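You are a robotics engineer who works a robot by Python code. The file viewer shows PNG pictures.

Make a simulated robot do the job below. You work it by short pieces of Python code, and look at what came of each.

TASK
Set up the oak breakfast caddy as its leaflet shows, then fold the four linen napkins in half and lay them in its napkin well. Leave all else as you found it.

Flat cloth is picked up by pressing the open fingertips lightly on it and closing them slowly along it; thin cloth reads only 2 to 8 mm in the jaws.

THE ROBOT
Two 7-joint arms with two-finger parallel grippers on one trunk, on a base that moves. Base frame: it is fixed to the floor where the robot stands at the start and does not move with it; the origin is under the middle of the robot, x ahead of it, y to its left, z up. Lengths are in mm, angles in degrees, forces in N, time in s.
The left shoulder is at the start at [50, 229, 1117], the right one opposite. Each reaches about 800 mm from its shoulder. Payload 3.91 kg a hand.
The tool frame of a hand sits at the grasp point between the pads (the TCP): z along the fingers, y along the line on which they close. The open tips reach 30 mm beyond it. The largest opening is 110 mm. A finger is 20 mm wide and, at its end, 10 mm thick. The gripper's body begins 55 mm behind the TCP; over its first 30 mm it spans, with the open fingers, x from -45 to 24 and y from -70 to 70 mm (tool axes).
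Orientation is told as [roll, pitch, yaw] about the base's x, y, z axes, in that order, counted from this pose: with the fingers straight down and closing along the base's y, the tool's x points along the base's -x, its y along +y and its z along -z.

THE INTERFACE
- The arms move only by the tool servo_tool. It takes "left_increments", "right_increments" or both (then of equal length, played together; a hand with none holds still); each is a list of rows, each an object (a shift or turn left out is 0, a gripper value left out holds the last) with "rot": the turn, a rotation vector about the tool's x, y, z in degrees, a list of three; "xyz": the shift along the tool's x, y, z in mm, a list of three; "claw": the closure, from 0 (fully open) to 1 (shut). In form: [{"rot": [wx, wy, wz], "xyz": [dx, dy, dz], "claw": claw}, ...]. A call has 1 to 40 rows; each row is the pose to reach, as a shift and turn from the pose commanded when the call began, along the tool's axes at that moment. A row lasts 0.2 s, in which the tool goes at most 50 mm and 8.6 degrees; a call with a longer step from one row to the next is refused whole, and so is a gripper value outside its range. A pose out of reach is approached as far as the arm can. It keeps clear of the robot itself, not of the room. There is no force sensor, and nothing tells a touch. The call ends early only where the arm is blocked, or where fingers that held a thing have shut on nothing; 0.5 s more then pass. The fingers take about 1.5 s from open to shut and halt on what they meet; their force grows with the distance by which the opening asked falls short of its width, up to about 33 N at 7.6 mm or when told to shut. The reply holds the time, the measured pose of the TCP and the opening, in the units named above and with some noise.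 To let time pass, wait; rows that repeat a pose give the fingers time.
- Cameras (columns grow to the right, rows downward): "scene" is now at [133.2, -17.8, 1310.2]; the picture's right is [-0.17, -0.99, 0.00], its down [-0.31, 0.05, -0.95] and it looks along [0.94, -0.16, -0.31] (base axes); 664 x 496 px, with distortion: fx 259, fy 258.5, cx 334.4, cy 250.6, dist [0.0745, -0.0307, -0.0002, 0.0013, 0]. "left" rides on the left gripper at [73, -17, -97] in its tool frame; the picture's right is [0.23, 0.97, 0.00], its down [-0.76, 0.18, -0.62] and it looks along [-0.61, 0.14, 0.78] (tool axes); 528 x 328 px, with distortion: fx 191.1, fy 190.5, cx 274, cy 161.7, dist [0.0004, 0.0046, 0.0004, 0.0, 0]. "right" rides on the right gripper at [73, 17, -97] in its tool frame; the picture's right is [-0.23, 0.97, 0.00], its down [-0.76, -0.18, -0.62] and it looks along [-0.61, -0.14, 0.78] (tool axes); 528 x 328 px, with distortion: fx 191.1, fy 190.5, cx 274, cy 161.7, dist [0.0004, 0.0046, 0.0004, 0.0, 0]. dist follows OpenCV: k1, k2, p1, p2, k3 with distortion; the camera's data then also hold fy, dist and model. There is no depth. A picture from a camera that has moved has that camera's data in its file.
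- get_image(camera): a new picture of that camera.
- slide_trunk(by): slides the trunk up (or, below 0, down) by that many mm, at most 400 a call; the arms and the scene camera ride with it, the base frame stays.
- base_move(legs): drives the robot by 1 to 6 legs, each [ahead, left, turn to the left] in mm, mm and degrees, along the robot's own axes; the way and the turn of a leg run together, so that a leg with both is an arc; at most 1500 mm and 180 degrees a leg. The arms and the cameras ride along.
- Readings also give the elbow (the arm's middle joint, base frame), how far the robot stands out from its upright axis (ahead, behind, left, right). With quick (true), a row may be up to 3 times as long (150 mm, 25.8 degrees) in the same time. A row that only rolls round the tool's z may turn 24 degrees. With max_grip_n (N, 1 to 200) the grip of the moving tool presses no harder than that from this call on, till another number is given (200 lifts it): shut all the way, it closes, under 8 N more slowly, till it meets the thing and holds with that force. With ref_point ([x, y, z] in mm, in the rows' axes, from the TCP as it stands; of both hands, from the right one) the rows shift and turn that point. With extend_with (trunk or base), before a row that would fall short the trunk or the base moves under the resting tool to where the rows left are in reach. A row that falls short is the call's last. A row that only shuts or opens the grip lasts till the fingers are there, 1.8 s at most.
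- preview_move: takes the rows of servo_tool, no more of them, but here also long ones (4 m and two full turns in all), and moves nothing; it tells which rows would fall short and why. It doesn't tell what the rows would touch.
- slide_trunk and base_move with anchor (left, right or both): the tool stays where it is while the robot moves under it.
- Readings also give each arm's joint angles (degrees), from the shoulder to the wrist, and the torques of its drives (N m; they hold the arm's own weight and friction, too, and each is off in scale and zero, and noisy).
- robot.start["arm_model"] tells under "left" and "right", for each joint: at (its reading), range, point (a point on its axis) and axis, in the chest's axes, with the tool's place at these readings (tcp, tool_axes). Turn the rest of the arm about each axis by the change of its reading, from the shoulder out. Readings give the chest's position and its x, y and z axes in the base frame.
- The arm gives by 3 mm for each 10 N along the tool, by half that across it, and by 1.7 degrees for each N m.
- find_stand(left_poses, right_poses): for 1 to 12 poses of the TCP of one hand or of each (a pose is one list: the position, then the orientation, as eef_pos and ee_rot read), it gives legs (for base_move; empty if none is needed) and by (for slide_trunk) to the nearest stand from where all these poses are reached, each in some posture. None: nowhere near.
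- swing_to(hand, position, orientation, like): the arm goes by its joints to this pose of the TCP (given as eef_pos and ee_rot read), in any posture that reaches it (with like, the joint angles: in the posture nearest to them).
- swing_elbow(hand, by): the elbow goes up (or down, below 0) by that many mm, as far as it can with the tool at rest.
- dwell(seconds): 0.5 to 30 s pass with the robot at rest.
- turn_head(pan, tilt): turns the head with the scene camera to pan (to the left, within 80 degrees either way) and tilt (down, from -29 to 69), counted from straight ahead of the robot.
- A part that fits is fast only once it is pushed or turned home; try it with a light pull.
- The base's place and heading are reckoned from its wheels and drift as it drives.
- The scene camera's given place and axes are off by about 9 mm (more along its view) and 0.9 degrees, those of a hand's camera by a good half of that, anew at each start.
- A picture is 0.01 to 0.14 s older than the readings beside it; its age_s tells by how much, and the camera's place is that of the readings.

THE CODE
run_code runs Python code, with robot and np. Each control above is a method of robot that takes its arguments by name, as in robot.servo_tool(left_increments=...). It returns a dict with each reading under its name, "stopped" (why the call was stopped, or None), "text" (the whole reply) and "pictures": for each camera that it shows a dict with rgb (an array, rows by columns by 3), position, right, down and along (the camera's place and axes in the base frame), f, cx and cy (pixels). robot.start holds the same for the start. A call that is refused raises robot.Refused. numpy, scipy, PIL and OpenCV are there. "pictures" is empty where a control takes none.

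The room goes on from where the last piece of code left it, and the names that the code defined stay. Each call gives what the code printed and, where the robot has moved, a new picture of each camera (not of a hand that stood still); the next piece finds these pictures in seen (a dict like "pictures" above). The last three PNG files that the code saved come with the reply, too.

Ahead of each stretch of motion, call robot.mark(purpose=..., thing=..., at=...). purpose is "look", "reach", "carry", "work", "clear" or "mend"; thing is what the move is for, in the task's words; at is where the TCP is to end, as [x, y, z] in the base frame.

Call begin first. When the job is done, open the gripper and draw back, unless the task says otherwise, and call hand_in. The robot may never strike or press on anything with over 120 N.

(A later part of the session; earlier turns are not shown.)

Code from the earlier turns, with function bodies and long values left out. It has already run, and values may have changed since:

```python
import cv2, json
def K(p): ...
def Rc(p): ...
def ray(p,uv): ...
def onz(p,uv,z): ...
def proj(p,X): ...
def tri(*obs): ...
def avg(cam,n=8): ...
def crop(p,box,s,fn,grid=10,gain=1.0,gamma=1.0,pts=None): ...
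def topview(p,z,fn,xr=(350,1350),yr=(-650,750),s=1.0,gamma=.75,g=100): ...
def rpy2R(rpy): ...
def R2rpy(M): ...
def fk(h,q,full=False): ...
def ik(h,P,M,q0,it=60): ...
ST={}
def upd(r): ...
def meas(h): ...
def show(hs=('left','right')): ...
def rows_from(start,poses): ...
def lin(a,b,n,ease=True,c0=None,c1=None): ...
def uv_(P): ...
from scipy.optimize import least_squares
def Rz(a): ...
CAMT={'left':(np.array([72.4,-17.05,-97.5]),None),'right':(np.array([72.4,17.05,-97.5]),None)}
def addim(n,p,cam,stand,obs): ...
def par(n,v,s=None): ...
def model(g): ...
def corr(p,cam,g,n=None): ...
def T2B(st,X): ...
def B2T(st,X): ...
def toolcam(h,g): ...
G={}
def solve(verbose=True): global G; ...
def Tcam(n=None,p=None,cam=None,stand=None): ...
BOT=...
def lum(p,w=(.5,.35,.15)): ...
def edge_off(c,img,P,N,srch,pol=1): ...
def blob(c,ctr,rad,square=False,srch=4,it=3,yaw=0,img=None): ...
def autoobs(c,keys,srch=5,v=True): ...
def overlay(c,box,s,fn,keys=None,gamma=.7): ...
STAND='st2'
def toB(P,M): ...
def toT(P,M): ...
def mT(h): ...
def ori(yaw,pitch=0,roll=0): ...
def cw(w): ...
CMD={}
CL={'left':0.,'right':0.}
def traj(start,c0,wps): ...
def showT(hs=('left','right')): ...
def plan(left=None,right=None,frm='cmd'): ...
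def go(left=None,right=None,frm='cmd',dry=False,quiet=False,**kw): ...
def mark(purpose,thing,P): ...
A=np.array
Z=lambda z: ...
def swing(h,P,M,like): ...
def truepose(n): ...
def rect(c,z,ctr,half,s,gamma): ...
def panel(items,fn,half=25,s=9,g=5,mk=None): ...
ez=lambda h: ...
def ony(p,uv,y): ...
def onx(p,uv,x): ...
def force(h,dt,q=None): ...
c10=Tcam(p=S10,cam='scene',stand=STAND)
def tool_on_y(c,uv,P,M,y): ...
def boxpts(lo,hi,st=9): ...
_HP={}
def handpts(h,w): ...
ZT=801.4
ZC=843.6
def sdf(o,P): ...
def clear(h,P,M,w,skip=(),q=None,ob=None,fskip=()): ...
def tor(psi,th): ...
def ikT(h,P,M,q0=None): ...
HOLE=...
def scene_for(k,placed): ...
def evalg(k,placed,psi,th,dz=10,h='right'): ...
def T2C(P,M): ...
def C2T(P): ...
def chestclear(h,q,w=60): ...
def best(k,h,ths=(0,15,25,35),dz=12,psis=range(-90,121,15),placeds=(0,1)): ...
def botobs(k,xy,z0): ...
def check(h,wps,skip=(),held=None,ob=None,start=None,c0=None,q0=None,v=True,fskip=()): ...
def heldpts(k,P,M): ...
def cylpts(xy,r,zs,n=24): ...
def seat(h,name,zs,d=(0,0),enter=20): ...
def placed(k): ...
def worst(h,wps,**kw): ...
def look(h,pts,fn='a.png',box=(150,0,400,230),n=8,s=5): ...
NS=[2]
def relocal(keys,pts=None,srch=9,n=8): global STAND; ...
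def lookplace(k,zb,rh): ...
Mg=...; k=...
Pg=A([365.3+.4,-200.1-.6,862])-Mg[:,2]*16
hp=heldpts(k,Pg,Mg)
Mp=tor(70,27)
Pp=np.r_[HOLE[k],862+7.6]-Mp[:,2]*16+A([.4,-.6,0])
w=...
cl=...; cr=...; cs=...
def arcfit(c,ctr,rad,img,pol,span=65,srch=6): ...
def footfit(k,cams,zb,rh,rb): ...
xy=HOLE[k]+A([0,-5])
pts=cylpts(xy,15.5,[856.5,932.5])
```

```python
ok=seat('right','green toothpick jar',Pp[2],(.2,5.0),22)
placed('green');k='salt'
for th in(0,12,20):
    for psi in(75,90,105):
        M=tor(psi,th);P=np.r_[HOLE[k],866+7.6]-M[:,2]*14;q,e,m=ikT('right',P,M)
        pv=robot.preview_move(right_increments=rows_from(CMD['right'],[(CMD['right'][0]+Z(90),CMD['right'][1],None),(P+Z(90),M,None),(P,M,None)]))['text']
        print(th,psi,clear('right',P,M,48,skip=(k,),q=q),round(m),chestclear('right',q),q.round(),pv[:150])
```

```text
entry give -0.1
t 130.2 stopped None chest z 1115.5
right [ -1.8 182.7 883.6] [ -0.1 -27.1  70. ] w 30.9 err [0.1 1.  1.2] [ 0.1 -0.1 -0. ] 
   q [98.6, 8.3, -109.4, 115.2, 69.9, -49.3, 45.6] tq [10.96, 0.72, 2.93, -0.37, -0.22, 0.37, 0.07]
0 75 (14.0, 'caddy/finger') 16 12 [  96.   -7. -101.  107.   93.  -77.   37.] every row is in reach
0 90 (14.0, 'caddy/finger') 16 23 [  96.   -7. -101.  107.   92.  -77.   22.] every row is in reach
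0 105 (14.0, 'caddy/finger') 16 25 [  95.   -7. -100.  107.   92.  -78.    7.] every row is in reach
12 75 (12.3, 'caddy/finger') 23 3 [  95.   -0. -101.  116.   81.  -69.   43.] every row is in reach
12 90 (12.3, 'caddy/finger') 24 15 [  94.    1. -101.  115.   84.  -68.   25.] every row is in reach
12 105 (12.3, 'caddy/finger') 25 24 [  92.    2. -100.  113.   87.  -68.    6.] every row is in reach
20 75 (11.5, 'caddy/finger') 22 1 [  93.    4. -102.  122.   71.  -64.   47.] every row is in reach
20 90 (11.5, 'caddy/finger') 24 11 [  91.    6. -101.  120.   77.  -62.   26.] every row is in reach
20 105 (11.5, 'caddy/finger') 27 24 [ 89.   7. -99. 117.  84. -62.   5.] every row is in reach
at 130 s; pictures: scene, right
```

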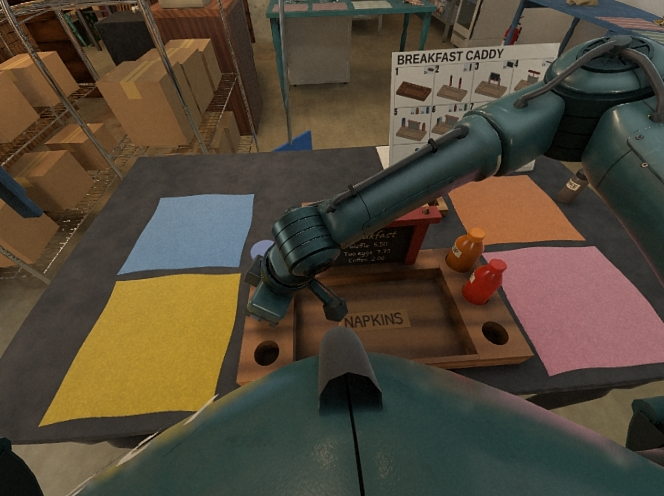

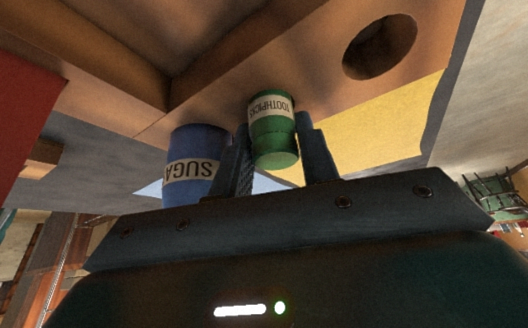

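```python
Mg=tor(50,0);Pg=A([BOT[k][0],BOT[k][1],877])
P=CMD['right'][0]+Z(1.2);CL['right']=cw(31);Mp=CMD['right'][1]
w=[(P,None,cw(45),2),(P+A([-3,-12,62]),None,None,3),(A([0,70,1015]),tor(72,15),None,4),(A([0,-330,1010]),tor(58,0),cw(64),11),(Pg+A([0,25,90]),Mg,None,6),(Pg+Z(50),None,None,3)]
worst('right',w)
mark('reach','white salt shaker',Pg)
r=go(right=w)
c=look('right',cylpts(BOT[k],17,[ZT,885]))
```

```text
clear ((2.1, 'green/finger'), 1) held None step 48 4.1 ik 0 margin 8 chest 55
t 136.9 stopped None chest z 1116.7
right [ -12.1 -590.   927.5] [ 0.2 -0.1 49.9] w 64.3 err [-0.9  0.8  0.5] [ 0.2  0.1 -0.1] 
   q [109.9, 93.1, -108.2, 71.1, 88.6, -91.4, -72.1] tq [5.22, -5.42, 3.74, 0.12, -0.2, 0.01, 0.06]
at 137 s; pictures: scene, right, a.png
```

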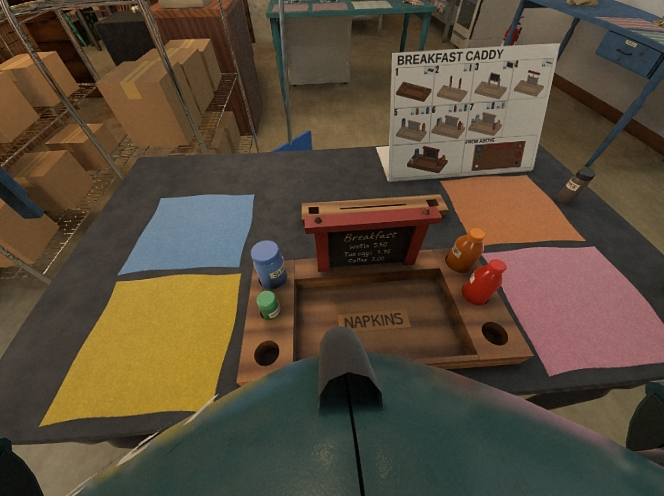

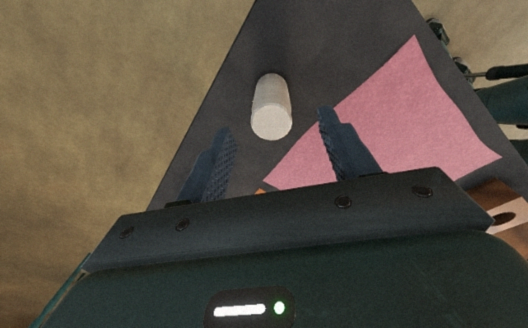

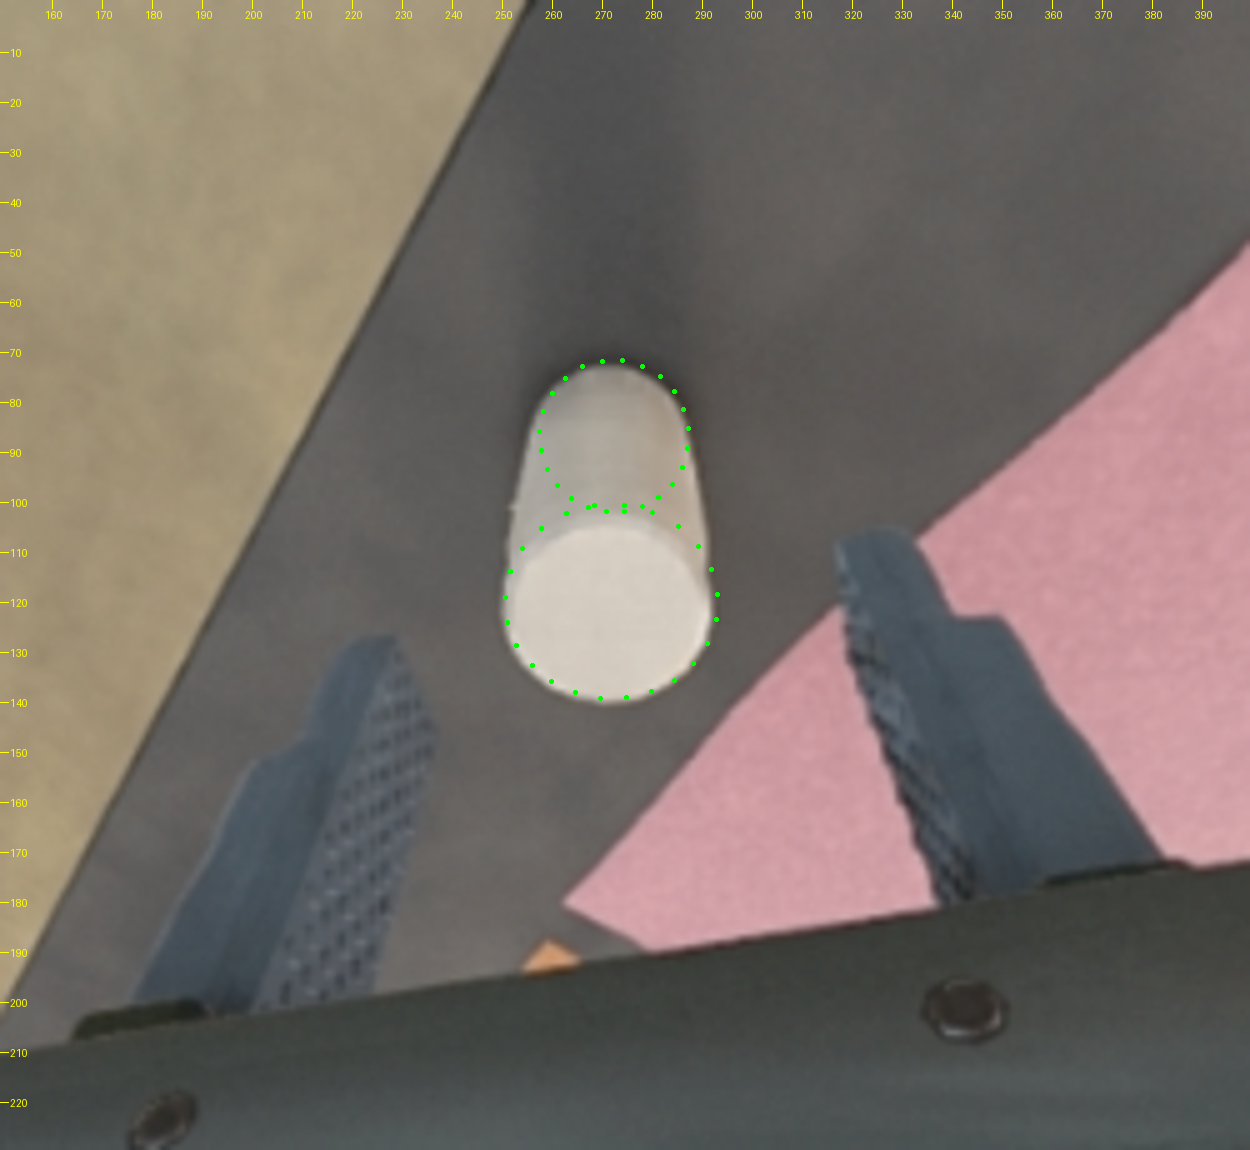

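```python
cc=onz(c,(271.2,122),885);print(cc)
BOT[k]=(cc[0],cc[1],885,35);Pg=A([cc[0]+.8,cc[1]-.7,875])
Mp=tor(95,0);Pp=np.r_[HOLE[k],875+7.6]+A([.8,-.7,0]);hp=heldpts(k,Pg,Mg)
w=[(Pg+Z(40),None,None,2),(A([-10,-380,1025]),tor(58,0),None,7),(A([-30,40,1020]),tor(88,0),None,10),(Pp+A([3,-10,85]),Mp,None,5),(Pp+Z(47),None,None,3)]
e,q=worst('right',w,held=hp,start=(Pg,Mg));worst('right',[(Pp,None,None,4)],start=e,q0=q,held=hp)
mark('reach','white salt shaker',Pg)
r=go(right=[(Pg+Z(25),None,cw(58),2),(Pg,None,cw(50),2),(None,None,1,1)],max_grip_n=12)
if 30<ST['right_gripper_width']<39:
    mark('carry','white salt shaker',Pp)
    r=go(right=w)
    cr,cs,cl=lookplace(k,856,19);x=footfit(k,[('right',cr),('scene',cs),('left',cl)],856,19,ST['right_gripper_width']/2-.3)
```

```text
[ -10.33586998 -590.76867944  885.        ]
clear ((31.1, 'green/finger'), 27) held ((13, 'caddy'), 27) step 46 3.6 ik 0 margin 6 chest 23
clear ((9.0, 'caddy/finger'), 4) held ((-26, 'caddy'), 3) step 15 0.0 ik 0 margin 15 chest 23
t 139.8 stopped None chest z 1116.7
right [  -9.8 -590.5  875.5] [ 0.3 -0.1 49.9] w 35.7 err [-0.3  1.   0.5] [ 0.3  0.2 -0.1] 
   q [103.5, 91.7, -112.9, 69.5, 93.2, -81.2, -72.6] tq [5.54, -3.99, 3.61, -0.82, -0.07, -0.09, -0.02]
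t 145.7 stopped None chest z 1116.4
right [-71.5 184.6 929.9] [-0.1  0.2 95.1] w 35.7 err [-0.3  1.2  0.3] [-0.2 -0.1  0.1] 
   q [109.4, -7.5, -102.3, 106.9, 105.0, -71.0, 14.4] tq [11.6, 2.11, 3.99, -1.63, -0.01, -0.06, 0.01]
right hole [-2.6  1.1] e 0.3 foot-hole [ 3.9 -0.2] e 0.2
scene hole [-0.4 -0.2] e 0.1 foot-hole [ 4.2 -0.2] e 0.2
left hole [0.2 0.6] e 1.0 foot-hole [ 3.8 -1.9] e 1.1
offset du,dv,dz [ 3.9 -0.6  1.1]
at 146 s; pictures: scene, right, t.png, a.png
```

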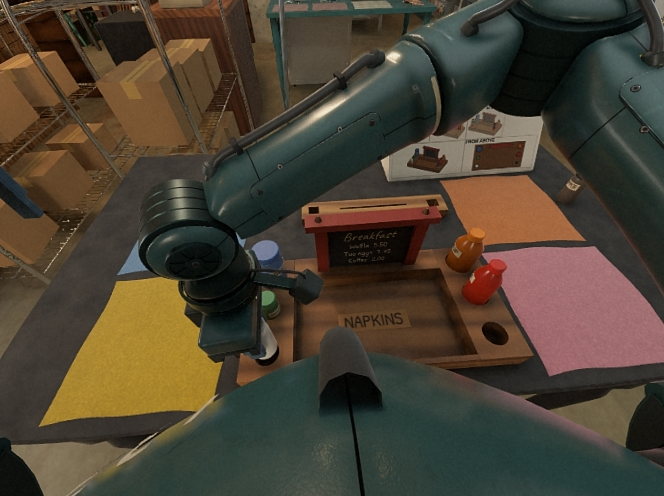

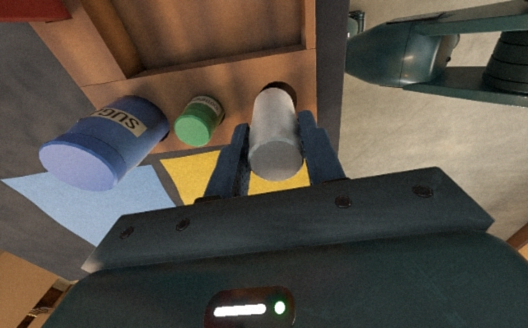

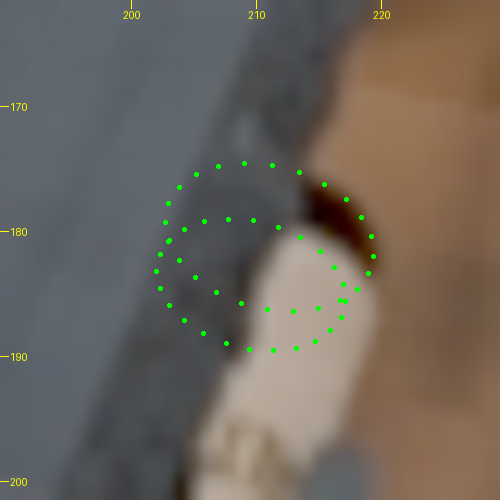

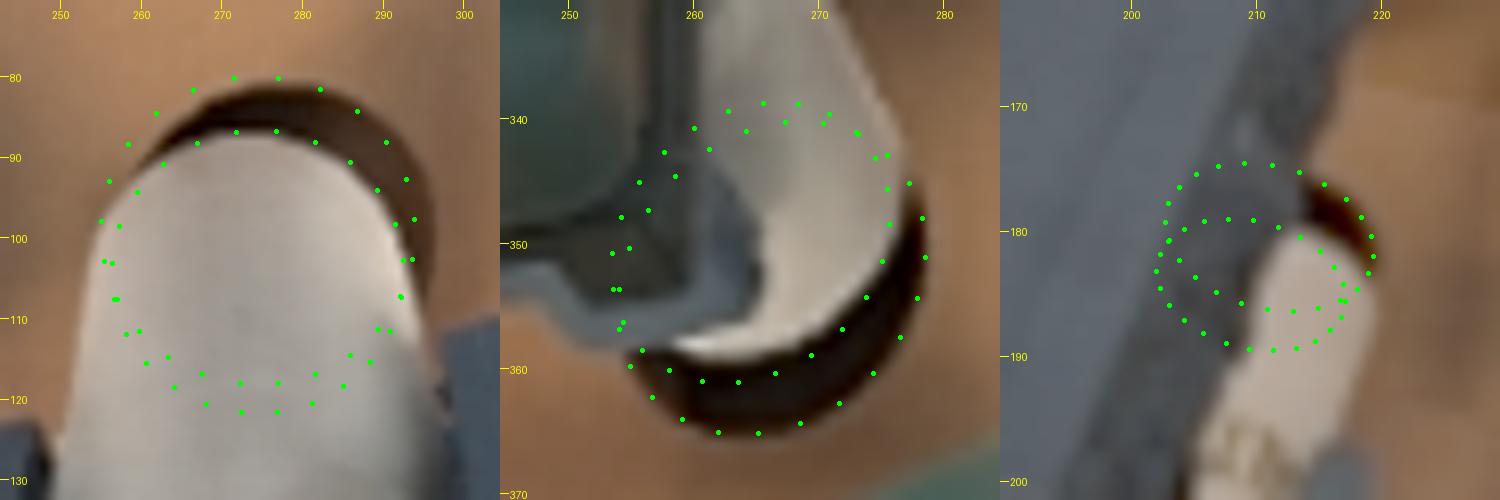

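```python
ok=seat('right','white salt shaker',Pp[2],(-3.9,.5),22)
if ok:
    placed('salt');k='pepper'
    P=CMD['right'][0]+Z(1.5);CL['right']=cw(36)
    w=[(P,None,cw(54),2),(P+Z(60),None,None,3),(A([-30,70,1025]),tor(85,0),None,4),(A([110,-240,1030]),tor(15,15),cw(62),11)]
    worst('right',w)
    mark('reach','pepper shaker',A([268,-548,880]))
    r=go(right=w)
    r=upd(robot.base_move(legs=[[-95,-276,0]]));show()
```

```text
entry give -0.3
t 147.9 stopped None chest z 1116.6
right [-75.2 185.  882.9] [-0.1  0.2 95.1] w 35.7 err [-0.1  1.1  1.8] [-0.2 -0.1  0.1] 
   q [104.9, -9.8, -107.8, 106.7, 99.1, -67.0, 16.8] tq [9.62, 1.67, 2.74, -0.9, -0.12, 0.25, 0.02]
clear ((2.2, 'salt/finger'), 1) held None step 46 8.4 ik 0 margin 13 chest 20
t 153.0 stopped None chest z 1117.1
right [ 109.3 -239.5 1030.4] [  0.2 -14.9  15.2] w 62.6 err [-0.7  0.5  0.4] [0.2 0.1 0.3] 
   q [121.9, 69.6, -109.3, 111.8, 97.7, -82.4, 25.7] tq [9.59, -5.04, 3.96, -1.61, -0.2, 0.26, 0.03]
t 156.4 stopped None base [250.6, -1.4, -16.2] chest z 1117.2
left [692.4, 248.9, 1069.9] [0.2, 0.0, -106.2] w 70.4 q [111.8, 78.0, -86.0, 115.8, 105.7, -110.4, -49.0] elb [525.1, 473.1, 1150.0]
right [590.1, -427.9, 1030.4] [0.1, -14.9, -1.3] w 62.6 q [121.9, 69.5, -109.3, 111.9, 97.5, -82.5, 26.3] elb [261.9, -534.0, 1178.1]
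at 156 s; pictures: scene, right, left
```

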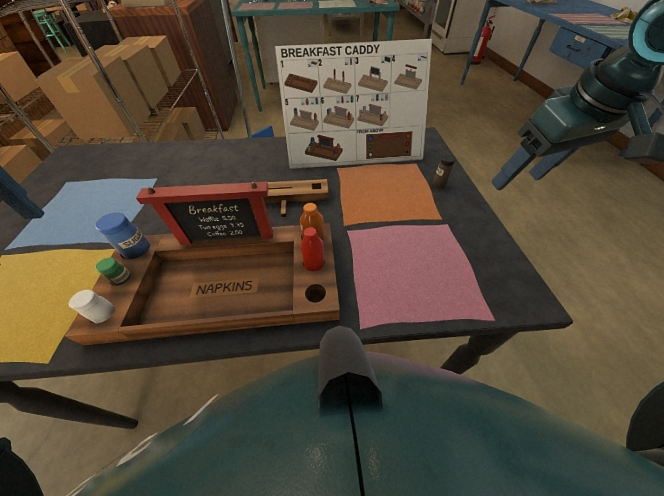

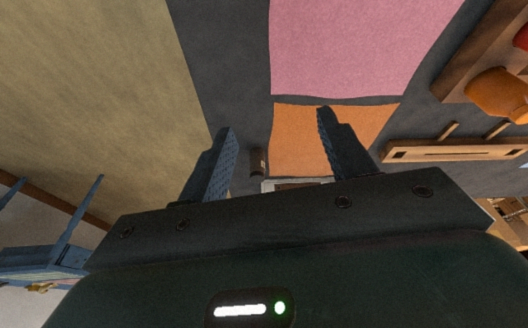

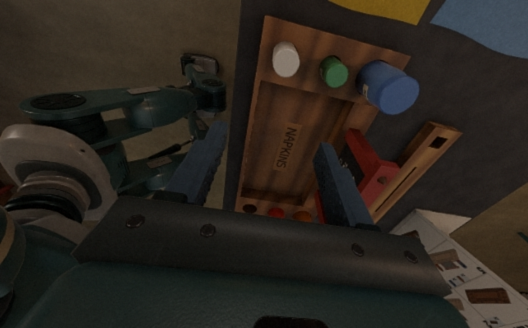

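```python
def relocal2(n=8,fn=None):
    global STAND
    NS[0]+=1;new='st%d'%NS[0];G[new]=G[STAND].copy();STAND=new
    p=avg('scene',n);img=lum(p);st00=G[STAND].copy()
    def seg(a,b,N,m=14):
        s=np.linspace(0,1,m)[:,None];return A(a)*(1-s)+A(b)*s,np.tile(A(N,float),(m,1))
    for s in(10,5,3):
        c=Tcam(p=p,cam='scene',stand=STAND);cv=c['position'][1]
        S=[seg([61.5,-130,ZC],[61.5,130,ZC],[1,0,0],20),seg([-110,-215,ZC],[-110,215,ZC],[1,0,0],24)]
        if cv<110: S.append(seg([-90,142.5,ZC],[50,142.5,ZC],[0,1,0],20))
        if cv>-110: S.append(seg([-90,-142.5,ZC],[50,-142.5,ZC],[0,-1,0],20))
        P=np.vstack([x[0] for x in S]);N=np.vstack([x[1] for x in S])
        off,b=edge_off(c,img,P,N,s,1);ok=b>.25*np.median(b);Q=T2B(G[STAND],P+N*off[:,None]);st0=G[STAND].copy()
        f=lambda x:((B2T(x,Q)-P)*N).sum(1)[ok]
        sol=least_squares(f,st0,loss='cauchy',f_scale=.6);G[STAND]=sol.x
    print('stand shift',(G[STAND]-st00).round(2),'inliers',int((abs(sol.fun)<1).sum()),'of',len(P))
    for h in('left','right'): CMD[h]=mT(h)
    print('robot in T',B2T(G[STAND],A(ST['chest position'])).round(1),round(ST['robot x, y, heading'][2]-G[STAND][2],2))
    return Tcam(p=p,cam='scene',stand=STAND)
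cs=relocal2();autoobs(cs,['hRF']);print(onz(cs,(446.5,162.5),887.2))
overlay(cs,(50,150,470,360),3.3,'a.png',keys=['cNL','cNR','cFR','wNL','wFL','wNR','wFR','hRF','rFR','rNR','n_pNL','n_pFL','n_pFR','n_oFL'])
k='pepper';BOT[k]=(268,-547.5,887.2,35)
for th in(22,27,32):
    M=tor(-8,th);P=A([268,-547.5,866])-M[:,2]*14;q,e,m=ikT('right',P,M);print('pick',th,round(e),round(m),clear('right',P,M,56,skip=(k,),q=q),q.round())
    for psi in(0,20,40,60):
        M=tor(psi,th);P=np.r_[HOLE[k],866+7.6]-M[:,2]*14;q,e,m=ikT('right',P,M);print('   place',psi,round(e),round(m),clear('right',P,M,54,skip=(k,),q=q),chestclear('right',q),q.round())
```

```text
stand shift [1.48 3.69 0.  ] inliers 47 of 64
robot in T [-433.8 -205.6 1117.2] -0.29
  hRF [-0.09 -0.21] r 19.31 e 0.23
[ 248.99606988 -535.22863591  887.2       ]
pick 22 0 36 (42.8, 'pepper/body') [  87.   28. -100.   38.   90.  -60.   20.]
   place 0 0 26 (11.4, 'caddy/finger') 31 [  96.    8. -106.  118.   68.  -82.  113.]
   place 20 0 23 (11.4, 'caddy/finger') 25 [  95.   14. -105.  121.   64.  -75.   92.]
   place 40 0 22 (11.4, 'caddy/finger') 41 [  94.   19. -105.  122.   65.  -68.   69.]
   place 60 0 23 (11.4, 'caddy/finger') 80 [  92.   24. -103.  121.   71.  -61.   42.]
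pick 27 0 45 (42.1, 'pepper/body') [  87.   32. -100.   47.   84.  -55.   27.]
   place 0 0 24 (11.2, 'caddy/finger') 22 [  95.    8. -106.  120.   62.  -85.  116.]
   place 20 0 20 (11.2, 'caddy/finger') 17 [  94.   14. -106.  124.   57.  -77.   96.]
   place 40 0 19 (11.2, 'caddy/finger') 36 [  92.   21. -105.  125.   57.  -67.   72.]
   place 60 0 20 (11.2, 'caddy/finger') 76 [  90.   26. -103.  124.   64.  -58.   44.]
pick 32 0 46 (41.8, 'pepper/body') [  87.   36. -101.   54.   78.  -50.   34.]
   place 0 0 22 (11.1, 'caddy/finger') 15 [  93.    6. -107.  122.   55.  -89.  119.]
   place 20 0 17 (11.1, 'caddy/finger') 10 [  92.   15. -106.  127.   49.  -80.   99.]
   place 40 0 16 (11.1, 'caddy/finger') 31 [  90.   23. -105.  128.   49.  -68.   75.]
   place 60 0 18 (11.0, 'red/finger') 73 [  88.   29. -103.  126.   57.  -56.   46.]
at 156 s; pictures: a.png
```

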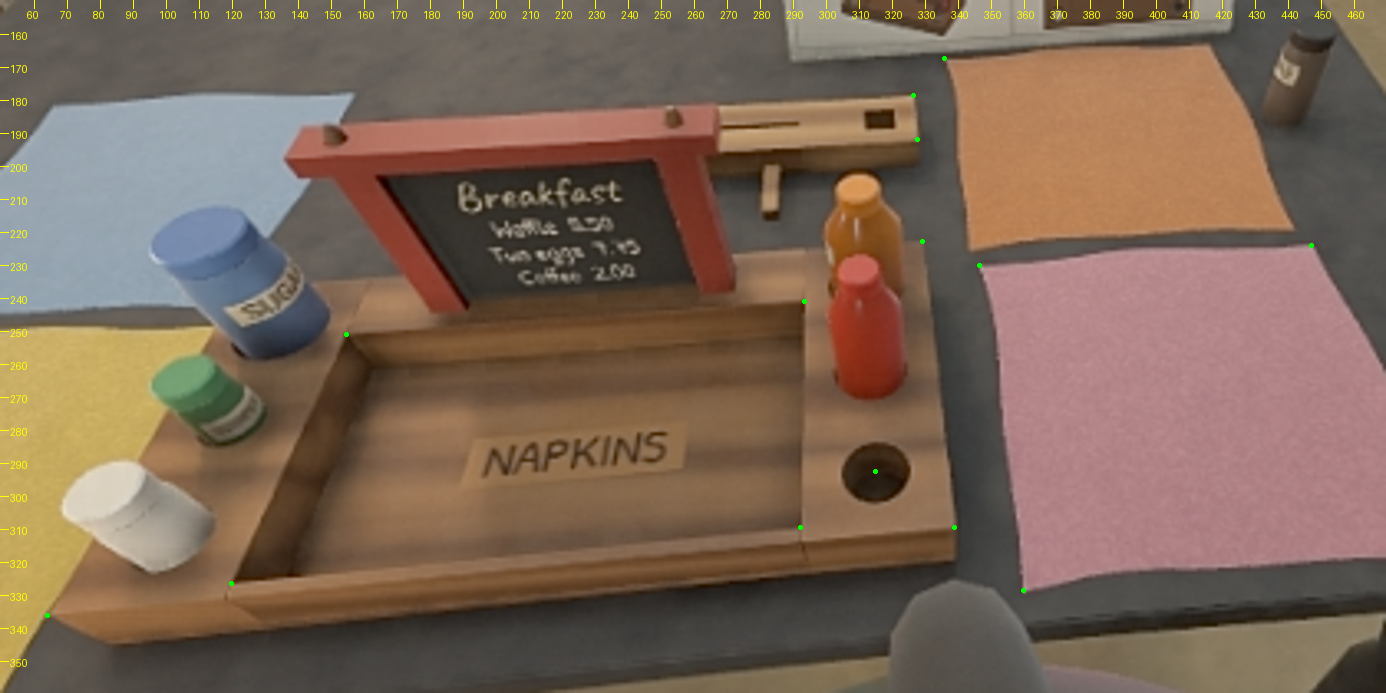

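```python
Mg=tor(-8,25);Pg=A([268,-547.5,866])-Mg[:,2]*14
w=[(Pg+A([-55,6,90]),Mg,None,7),(Pg-Mg[:,2]*44+Z(8),None,cw(60),3)]
worst('right',w)
mark('reach','pepper shaker',Pg)
r=go(right=w)
c=look('right',cylpts(BOT[k],17,[ZT,887.2]))
```

```text
clear ((18.4, 'pepper/finger'), 10) held None step 37 4.9 ik 0 margin 35 chest 264
t 158.7 stopped None chest z 1117.1
right [ 243.4 -544.2  926.4] [ -0.  -24.8  -8. ] w 59.5 err [-0.3 -0.1 -0.2] [0.  0.2 0. ] 
   q [97.3, 35.3, -110.3, 55.1, 92.2, -58.3, 29.3] tq [17.5, -0.94, 3.09, -1.46, -0.33, 0.55, 0.04]
at 159 s; pictures: scene, right, a.png
```

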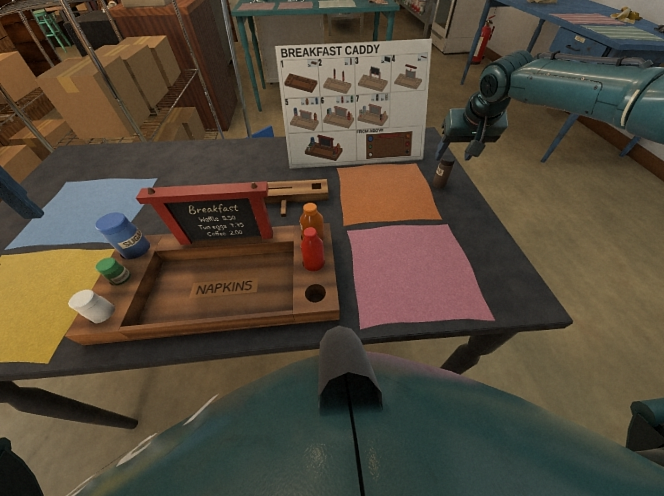

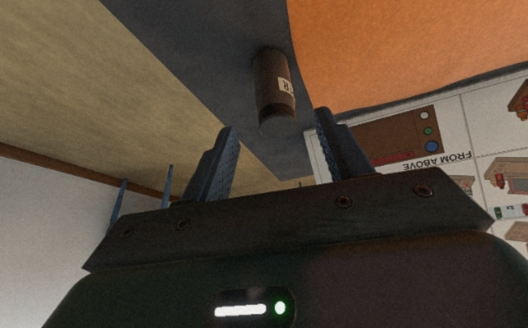

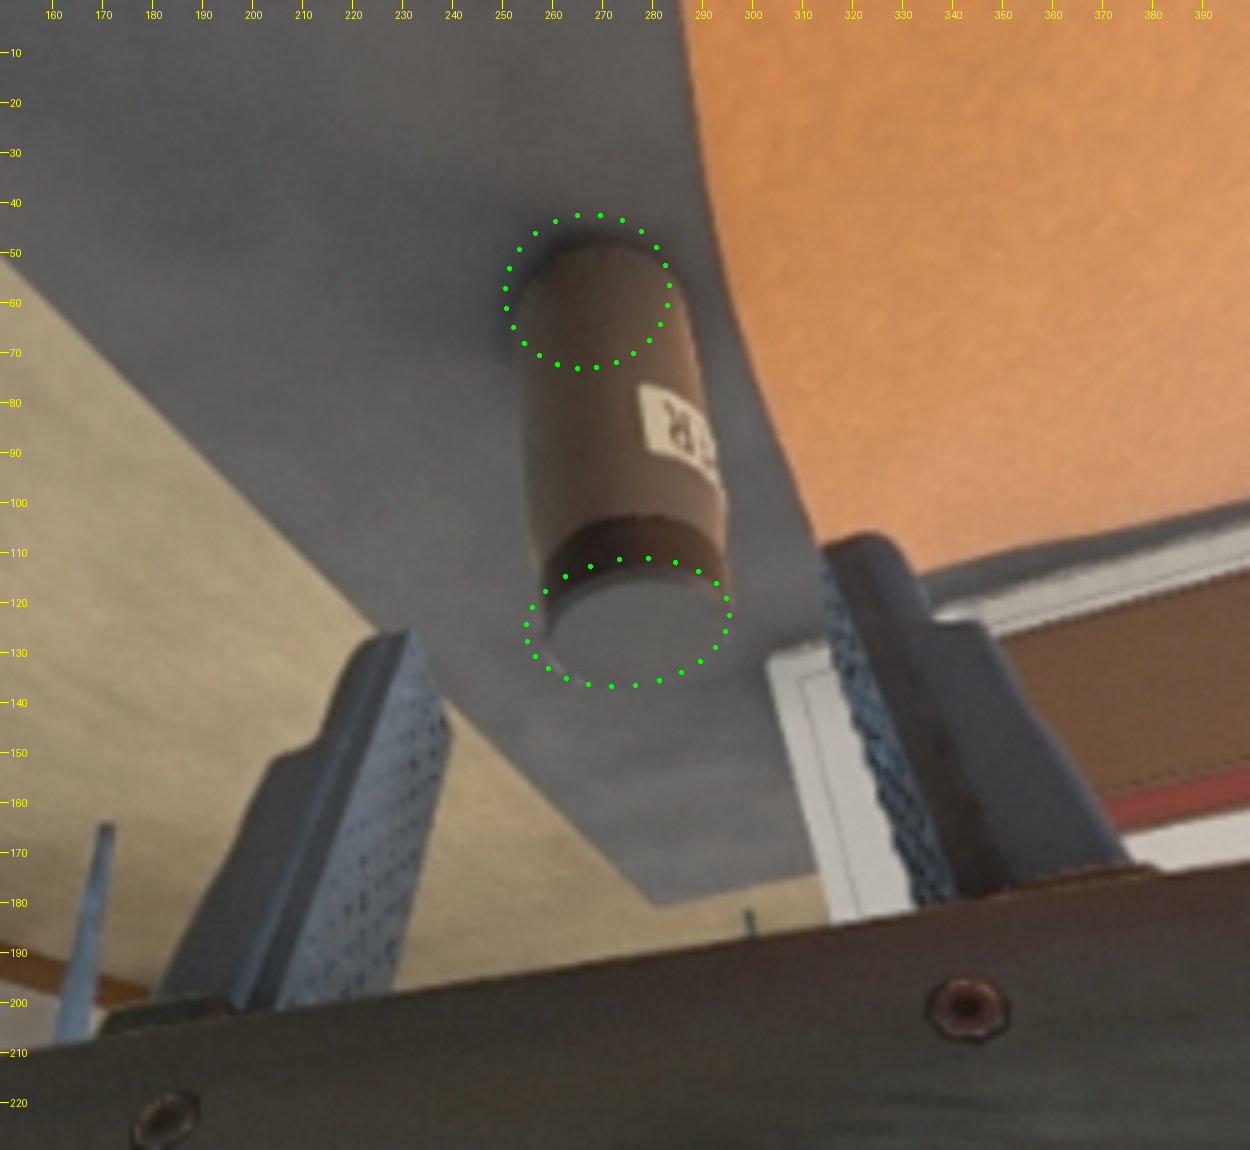

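```python
t=onz(c,(277.3,126.7),887.2);b=onz(c,(269.5,48),ZT);d=b-c['position'];d[2]=0;b=b+d/np.linalg.norm(d)*17;print(t,b)
cc=(t+b)[:2]/2;BOT[k]=(cc[0],cc[1],887.2,35);Pg=A([cc[0],cc[1],866])-Mg[:,2]*14;hp=heldpts(k,Pg,Mg)
Mp=tor(45,25);Pp=np.r_[HOLE[k],866+7.6]-Mp[:,2]*14
w=[(Pg+Z(40),None,None,2),(A([90,-420,975]),tor(15,25),None,6),(A([-65,-265,972]),tor(40,25),None,6),(Pp+Z(62),Mp,None,3),(Pp+Z(47),None,None,2)]
e,q=worst('right',w,held=hp,start=(Pg,Mg));worst('right',[(Pp,None,None,4)],start=e,q0=q,held=hp)
mark('reach','pepper shaker',Pg)
r=go(right=[(Pg,None,cw(50),3),(None,None,1,1)],max_grip_n=12)
if 30<ST['right_gripper_width']<39:
    mark('carry','pepper shaker',Pp)
    r=go(right=w)
    cr,cs,cl=lookplace(k,856,19);x=footfit(k,[('right',cr),('scene',cs)],856,19,ST['right_gripper_width']/2-.3)
```

```text
[ 270.77875279 -546.53129252  887.2       ] [ 274.74893032 -545.00330741  801.4       ]
clear ((21.6, 'red/finger'), 19) held ((13, 'caddy'), 19) step 48 5.0 ik 0 margin 12 chest 46
clear ((11.3, 'caddy/finger'), 4) held ((-26, 'caddy'), 3) step 15 0.0 ik 0 margin 19 chest 46
t 161.2 stopped None chest z 1117.1
right [ 266.3 -545.4  878.9] [ -0.1 -25.1  -8. ] w 35.4 err [-0.6 -0.5  0.2] [-0.1 -0.1 -0. ] 
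   q [89.5, 28.7, -107.5, 41.4, 93.4, -54.6, 22.9] tq [18.5, -0.23, 2.29, -1.19, -0.23, 0.51, 0.01]
t 165.4 stopped None chest z 1116.7
right [ -76.3 -187.7  932.7] [ -0.2 -24.8  45.1] w 35.4 err [-0.1  0.5 -0.6] [-0.3  0.   0. ] 
   q [106.5, 20.6, -107.3, 125.0, 72.9, -59.8, 65.1] tq [11.84, 0.71, 3.62, -1.16, -0.53, 0.35, -0.01]
right hole [-0.5  2.7] e 0.1 foot-hole [ 1.4 -1.7] e 0.4
scene hole [-0.5 -0.2] e 0.2 foot-hole [ 1.3 -1.9] e 0.2
offset du,dv,dz [ 1.2 -1.8  0.2]
at 165 s; pictures: scene, right, t.png, a.png
```

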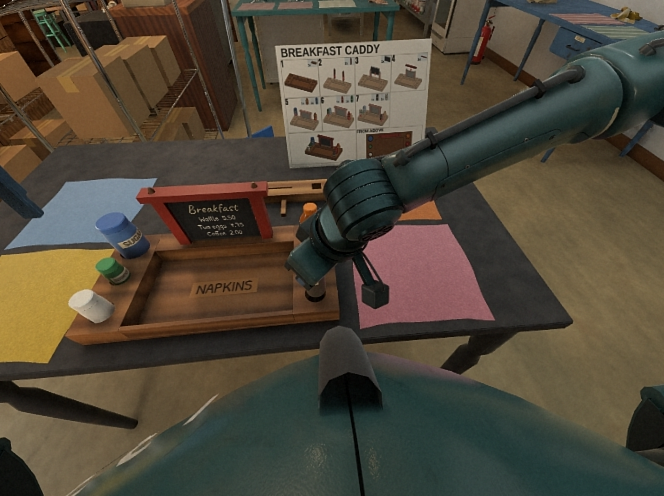

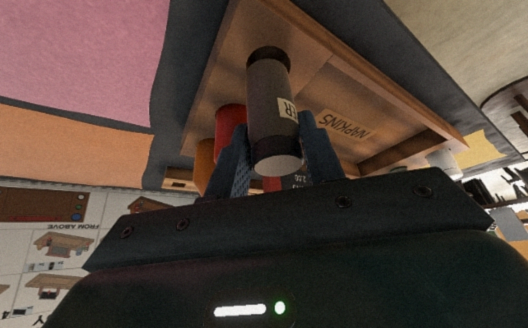

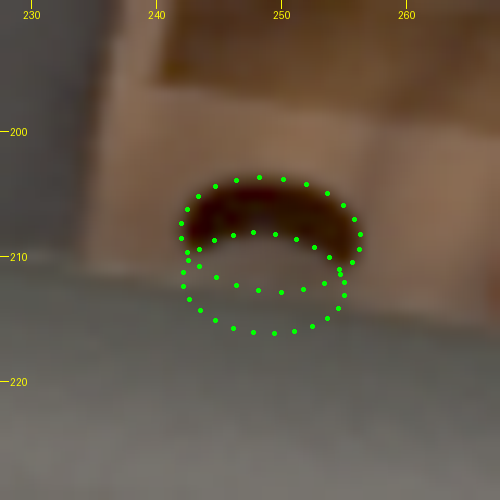

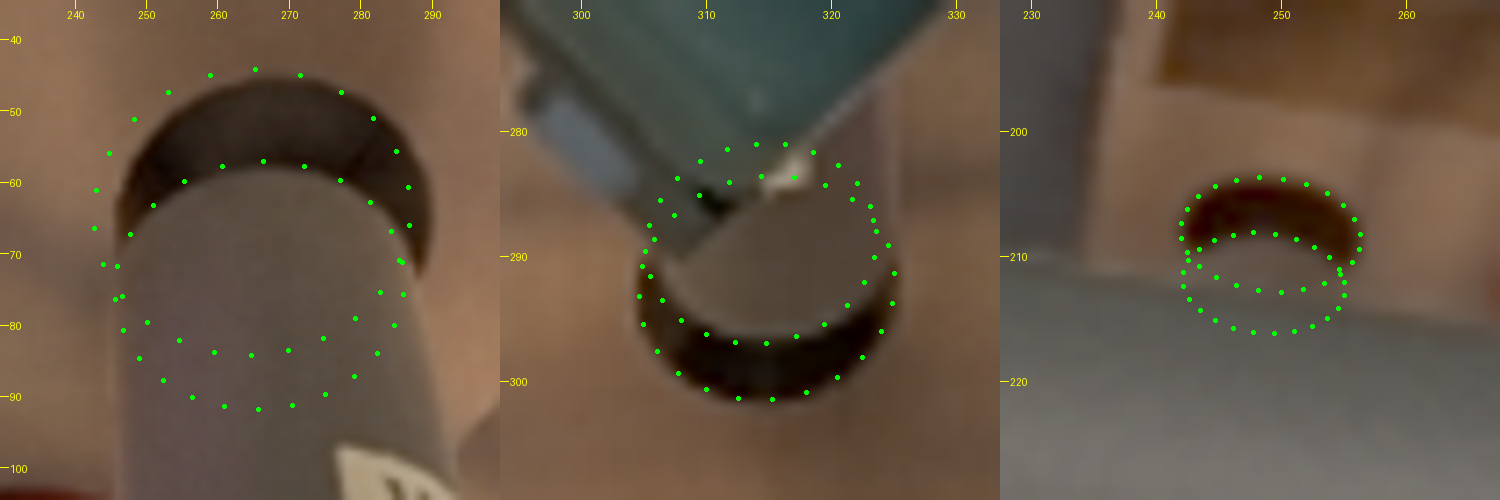

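```python
ok=seat('right','pepper shaker',Pp[2],(-1.2,1.8),22)
placed('pepper')
def outline(c,ctr,half=160,z=803,s=2.):
    a=topview(c,z,None,xr=(ctr[0]-half,ctr[0]+half),yr=(ctr[1]-half,ctr[1]+half),s=s,gamma=1)
    lab=cv2.cvtColor(cv2.GaussianBlur(a,(0,0),1.5),cv2.COLOR_RGB2LAB).astype(float);n=a.shape[0]//2
    ref=np.median(lab[n-40:n+40,n-40:n+40].reshape(-1,3),0);bg=np.median(np.vstack([lab[0],lab[-1],lab[:,0],lab[:,-1]]),0)
    m=(np.linalg.norm((lab-ref)*[.6,1,1],axis=2)<.5*np.linalg.norm((bg-ref)*[.6,1,1])).astype(np.uint8)
    m=cv2.morphologyEx(m,cv2.MORPH_OPEN,np.ones((7,7)));nl,lb=cv2.connectedComponents(m);m=lb==lb[n,n]
    i,j=np.nonzero(m);return np.c_[ctr[0]+half-i/s,ctr[1]+half-j/s]
NAP={}
for nm,ctr in dict(pink=(-4,-390),orange=(262,-390),yellow=(-4,385),blue=(262,385)).items():
    Q=outline(c10,ctr);u0=np.median(Q[:,0]);mid=Q[abs(Q[:,0]-u0)<15];vl,vr=mid[:,1].max(),mid[:,1].min();vc=(vl+vr)/2
    ends=[(Q[abs(Q[:,1]-v)<4,0].min(),Q[abs(Q[:,1]-v)<4,0].max()) for v in(vc+95,vc,vc-95)]
    NAP[nm]=dict(vc=vc,uL=np.mean(ends[0]),uR=np.mean(ends[2]));print(nm,'v',vl,vr,np.round(ends,1).tolist(),NAP[nm])
```

```text
entry give -0.9
t 167.9 stopped None chest z 1116.7
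right [ -77.4 -186.5  886.7] [ -0.2 -25.   45.2] w 35.4 err [-0.1 -0.   1.9] [-0.1 -0.1  0.1] 
   q [101.0, 18.9, -111.9, 124.0, 63.5, -57.9, 69.1] tq [10.9, 0.04, 2.54, -0.42, -0.12, 0.34, -0.03]
pink v -266.0 -519.5 [[-114.0, 120.0], [-127.5, 125.5], [-133.5, 115.0]] {'vc': np.float64(-392.75), 'uL': np.float64(3.0), 'uR': np.float64(-9.25)}
orange v -264.5 -519.0 [[143.0, 388.0], [141.0, 326.0], [135.5, 383.5]] {'vc': np.float64(-391.75), 'uL': np.float64(265.5), 'uR': np.float64(259.5)}
yellow v 505.0 257.5 [[-24.0, 121.0], [-128.0, 126.0], [-134.0, 116.0]] {'vc': np.float64(381.25), 'uL': np.float64(48.5), 'uR': np.float64(-9.0)}
blue v 512.5 257.5 [[143.0, 391.0], [141.0, 396.5], [135.5, 386.0]] {'vc': np.float64(385.0), 'uL': np.float64(267.0), 'uR': np.float64(260.75)}
at 168 s; pictures: scene, right
```

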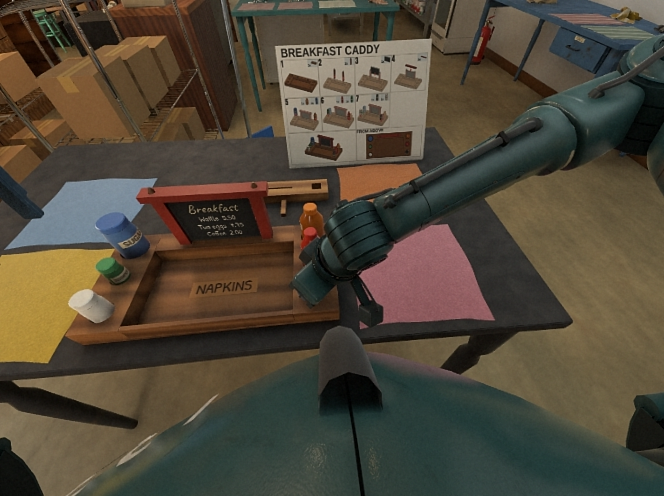

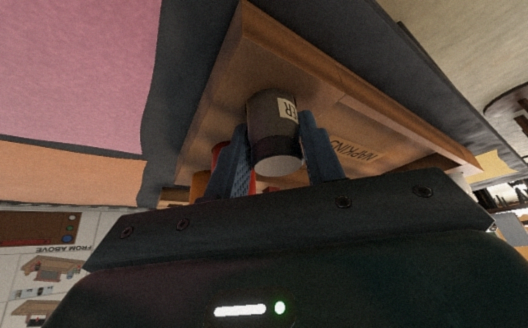

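```python
NAP=dict(pink=dict(vc=-390,uL=-2.5,uR=-8),orange=dict(vc=-390,uL=265,uR=259.5),yellow=dict(vc=385,uL=-2,uR=-8),blue=dict(vc=385,uL=266.5,uR=261))
_HP.clear()
def handpts(h,w):
    k=(h,round(w))
    if k not in _HP:
        s=1 if h=='right' else -1
        F=np.vstack([boxpts([-10,w/2,0.],[10,w/2+10,30.]),boxpts([-10,w/2,-55.],[10,w/2+14,0.])]);F=np.vstack([F,F*[1,-1,1]])
        a=np.linspace(0,2*np.pi,20,endpoint=False)
        t,M=CAMT['right'];cam=boxpts([-24.,-15,-27],[24.,15,1],7)@M.T+t+A([3,0,-3])
        B=np.vstack([boxpts([-28.,-70,-105],[24.,70,-55]),boxpts([-48.,-25,-95],[-24.,25,-55]),cam*[1,s,1]]+[np.c_[40*np.cos(a),40*np.sin(a),0*a+z] for z in(-110,-130,-150,-170,-190,-215)])
        _HP[k]=(F,B)
    return _HP[k]
from scipy.spatial import cKDTree
def handgap(wl,wr):
    st,tr,_=plan(wl,wr);o=[]
    for a,b in zip(tr['left'],tr['right']):
        Pa=np.vstack(handpts('left',60))@a[1].T+a[0];Pb=np.vstack(handpts('right',60))@b[1].T+b[0];o.append(cKDTree(Pa).query(Pb)[0].min())
    print('hand gap',round(min(o)))
D=94;W0=56
ML,MR=ori(-90),ori(90)
def pinchpts(nm): n=NAP[nm];return A([n['uL'],n['vc']+D,0.]),A([n['uR'],n['vc']-D,0.])
a,b=pinchpts('pink')
print(clear('left',a+Z(830),ML,W0,fskip=('table',),q=ikT('left',a+Z(830),ML)[0]),ikT('left',a+Z(830),ML))
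P=CMD['right'][0]+Z(1.5);CL['right']=cw(35.5)
wr=[(P,None,cw(54),2),(P+A([-10,-10,55]),None,None,3),(A([-60,-340,975]),tor(66,12),None,5),(b+Z(925),MR,cw(W0),6),(b+Z(870),None,None,3)]
wl=[(A([-70,100,1068]),None,None,3),(A([-35,-180,1030]),ML,None,8),(a+A([-2,4,960]),None,cw(W0),5),(a+Z(870),None,None,4)]
worst('right',wr);worst('left',wl);handgap(wl,wr)
mark('reach','pink napkin',b+Z(832))
r=go(left=wl,right=wr)
```

```text
(-2.2, 'red_cap/body') (array([  87.15554319,   -2.72976657, -104.69968649,   76.14817736,
         90.72250972,  -75.18288972,  -10.33236395]), np.float64(0.04058306964061294), 20.270233434357063)
clear ((2.8, 'pepper/finger'), 1) held None step 37 6.5 ik 0 margin 15 chest 39
clear ((27.5, 'red_cap/body'), 20) held None step 41 0.1 ik 0 margin 5 chest 137
hand gap 92
t 172.3 stopped None chest z 1116.8
left [  -2.7 -296.2  870. ] [  0.1   0.2 -89.9] w 55.4 err [-0.2 -0.2 -0. ] [ 0.2 -0.1  0.1] 
   q [90.7, -1.9, -101.4, 78.1, 93.0, -79.1, -9.7] tq [13.55, 1.03, 5.71, 0.03, -0.16, 0.0, 0.15]
right [  -8.4 -484.2  869.3] [ 0.  -0.1 90. ] w 54.4 err [-0.4 -0.2 -0.7] [0.1 0.  0. ] 
   q [102.2, 57.8, -116.0, 109.3, 91.1, -73.1, -40.7] tq [12.14, -1.27, 3.7, -0.35, -0.03, -0.04, 0.04]
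at 172 s; pictures: scene, right, left
```

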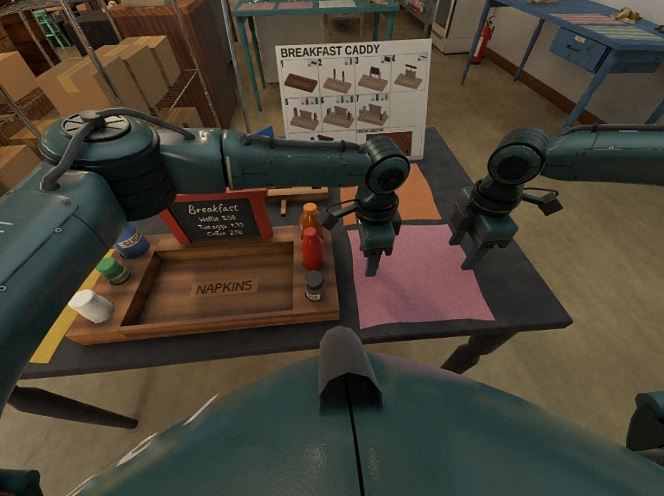

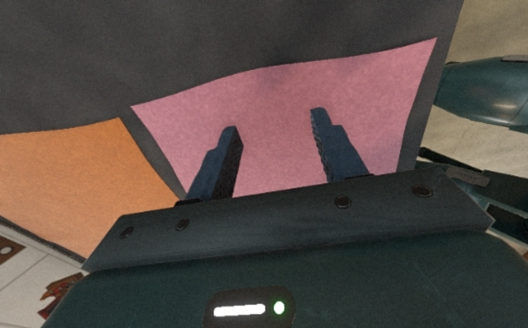

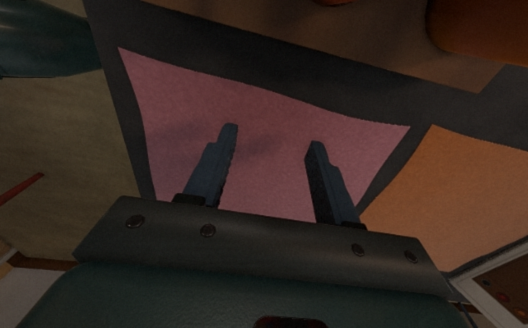

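```python
cl=Tcam(p=avg('left',6),cam='left',stand=STAND);cr=Tcam(p=avg('right',6),cam='right',stand=STAND);cs=Tcam(p=avg('scene',6),cam='scene',stand=STAND)
print('L',[onz(cl,p,803).round(1) for p in[(118,47),(410,126)]],'R',[onz(cr,p,803).round(1) for p in[(131,106),(437,37.5)]])
print('S',[onz(cs,p,803).round(1) for p in[(359.7,328.5),(346.3,230),(493.5,320),(446.7,224)]])
topview(cl,803,'a.png',xr=(-160,160),yr=(-440,-220),s=3,g=20,gamma=.5);topview(cr,803,'b.png',xr=(-160,160),yr=(-560,-340),s=3,g=20)
crop(cs,(290,180,420,300),7,'c.png',gamma=.6)
```

```text
L [array([-127.1, -263.9,  803. ]), array([ 122.3, -271.3,  803. ])] R [array([ 114.9, -515.4,  803. ]), array([-134.4, -509.7,  803. ])]
S [array([-131.8, -261.4,  803. ]), array([ 120.7, -267.2,  803. ]), array([-136.1, -507.5,  803. ]), array([ 115. , -515.3,  803. ])]
at 172 s; pictures: a.png, b.png, c.png
```

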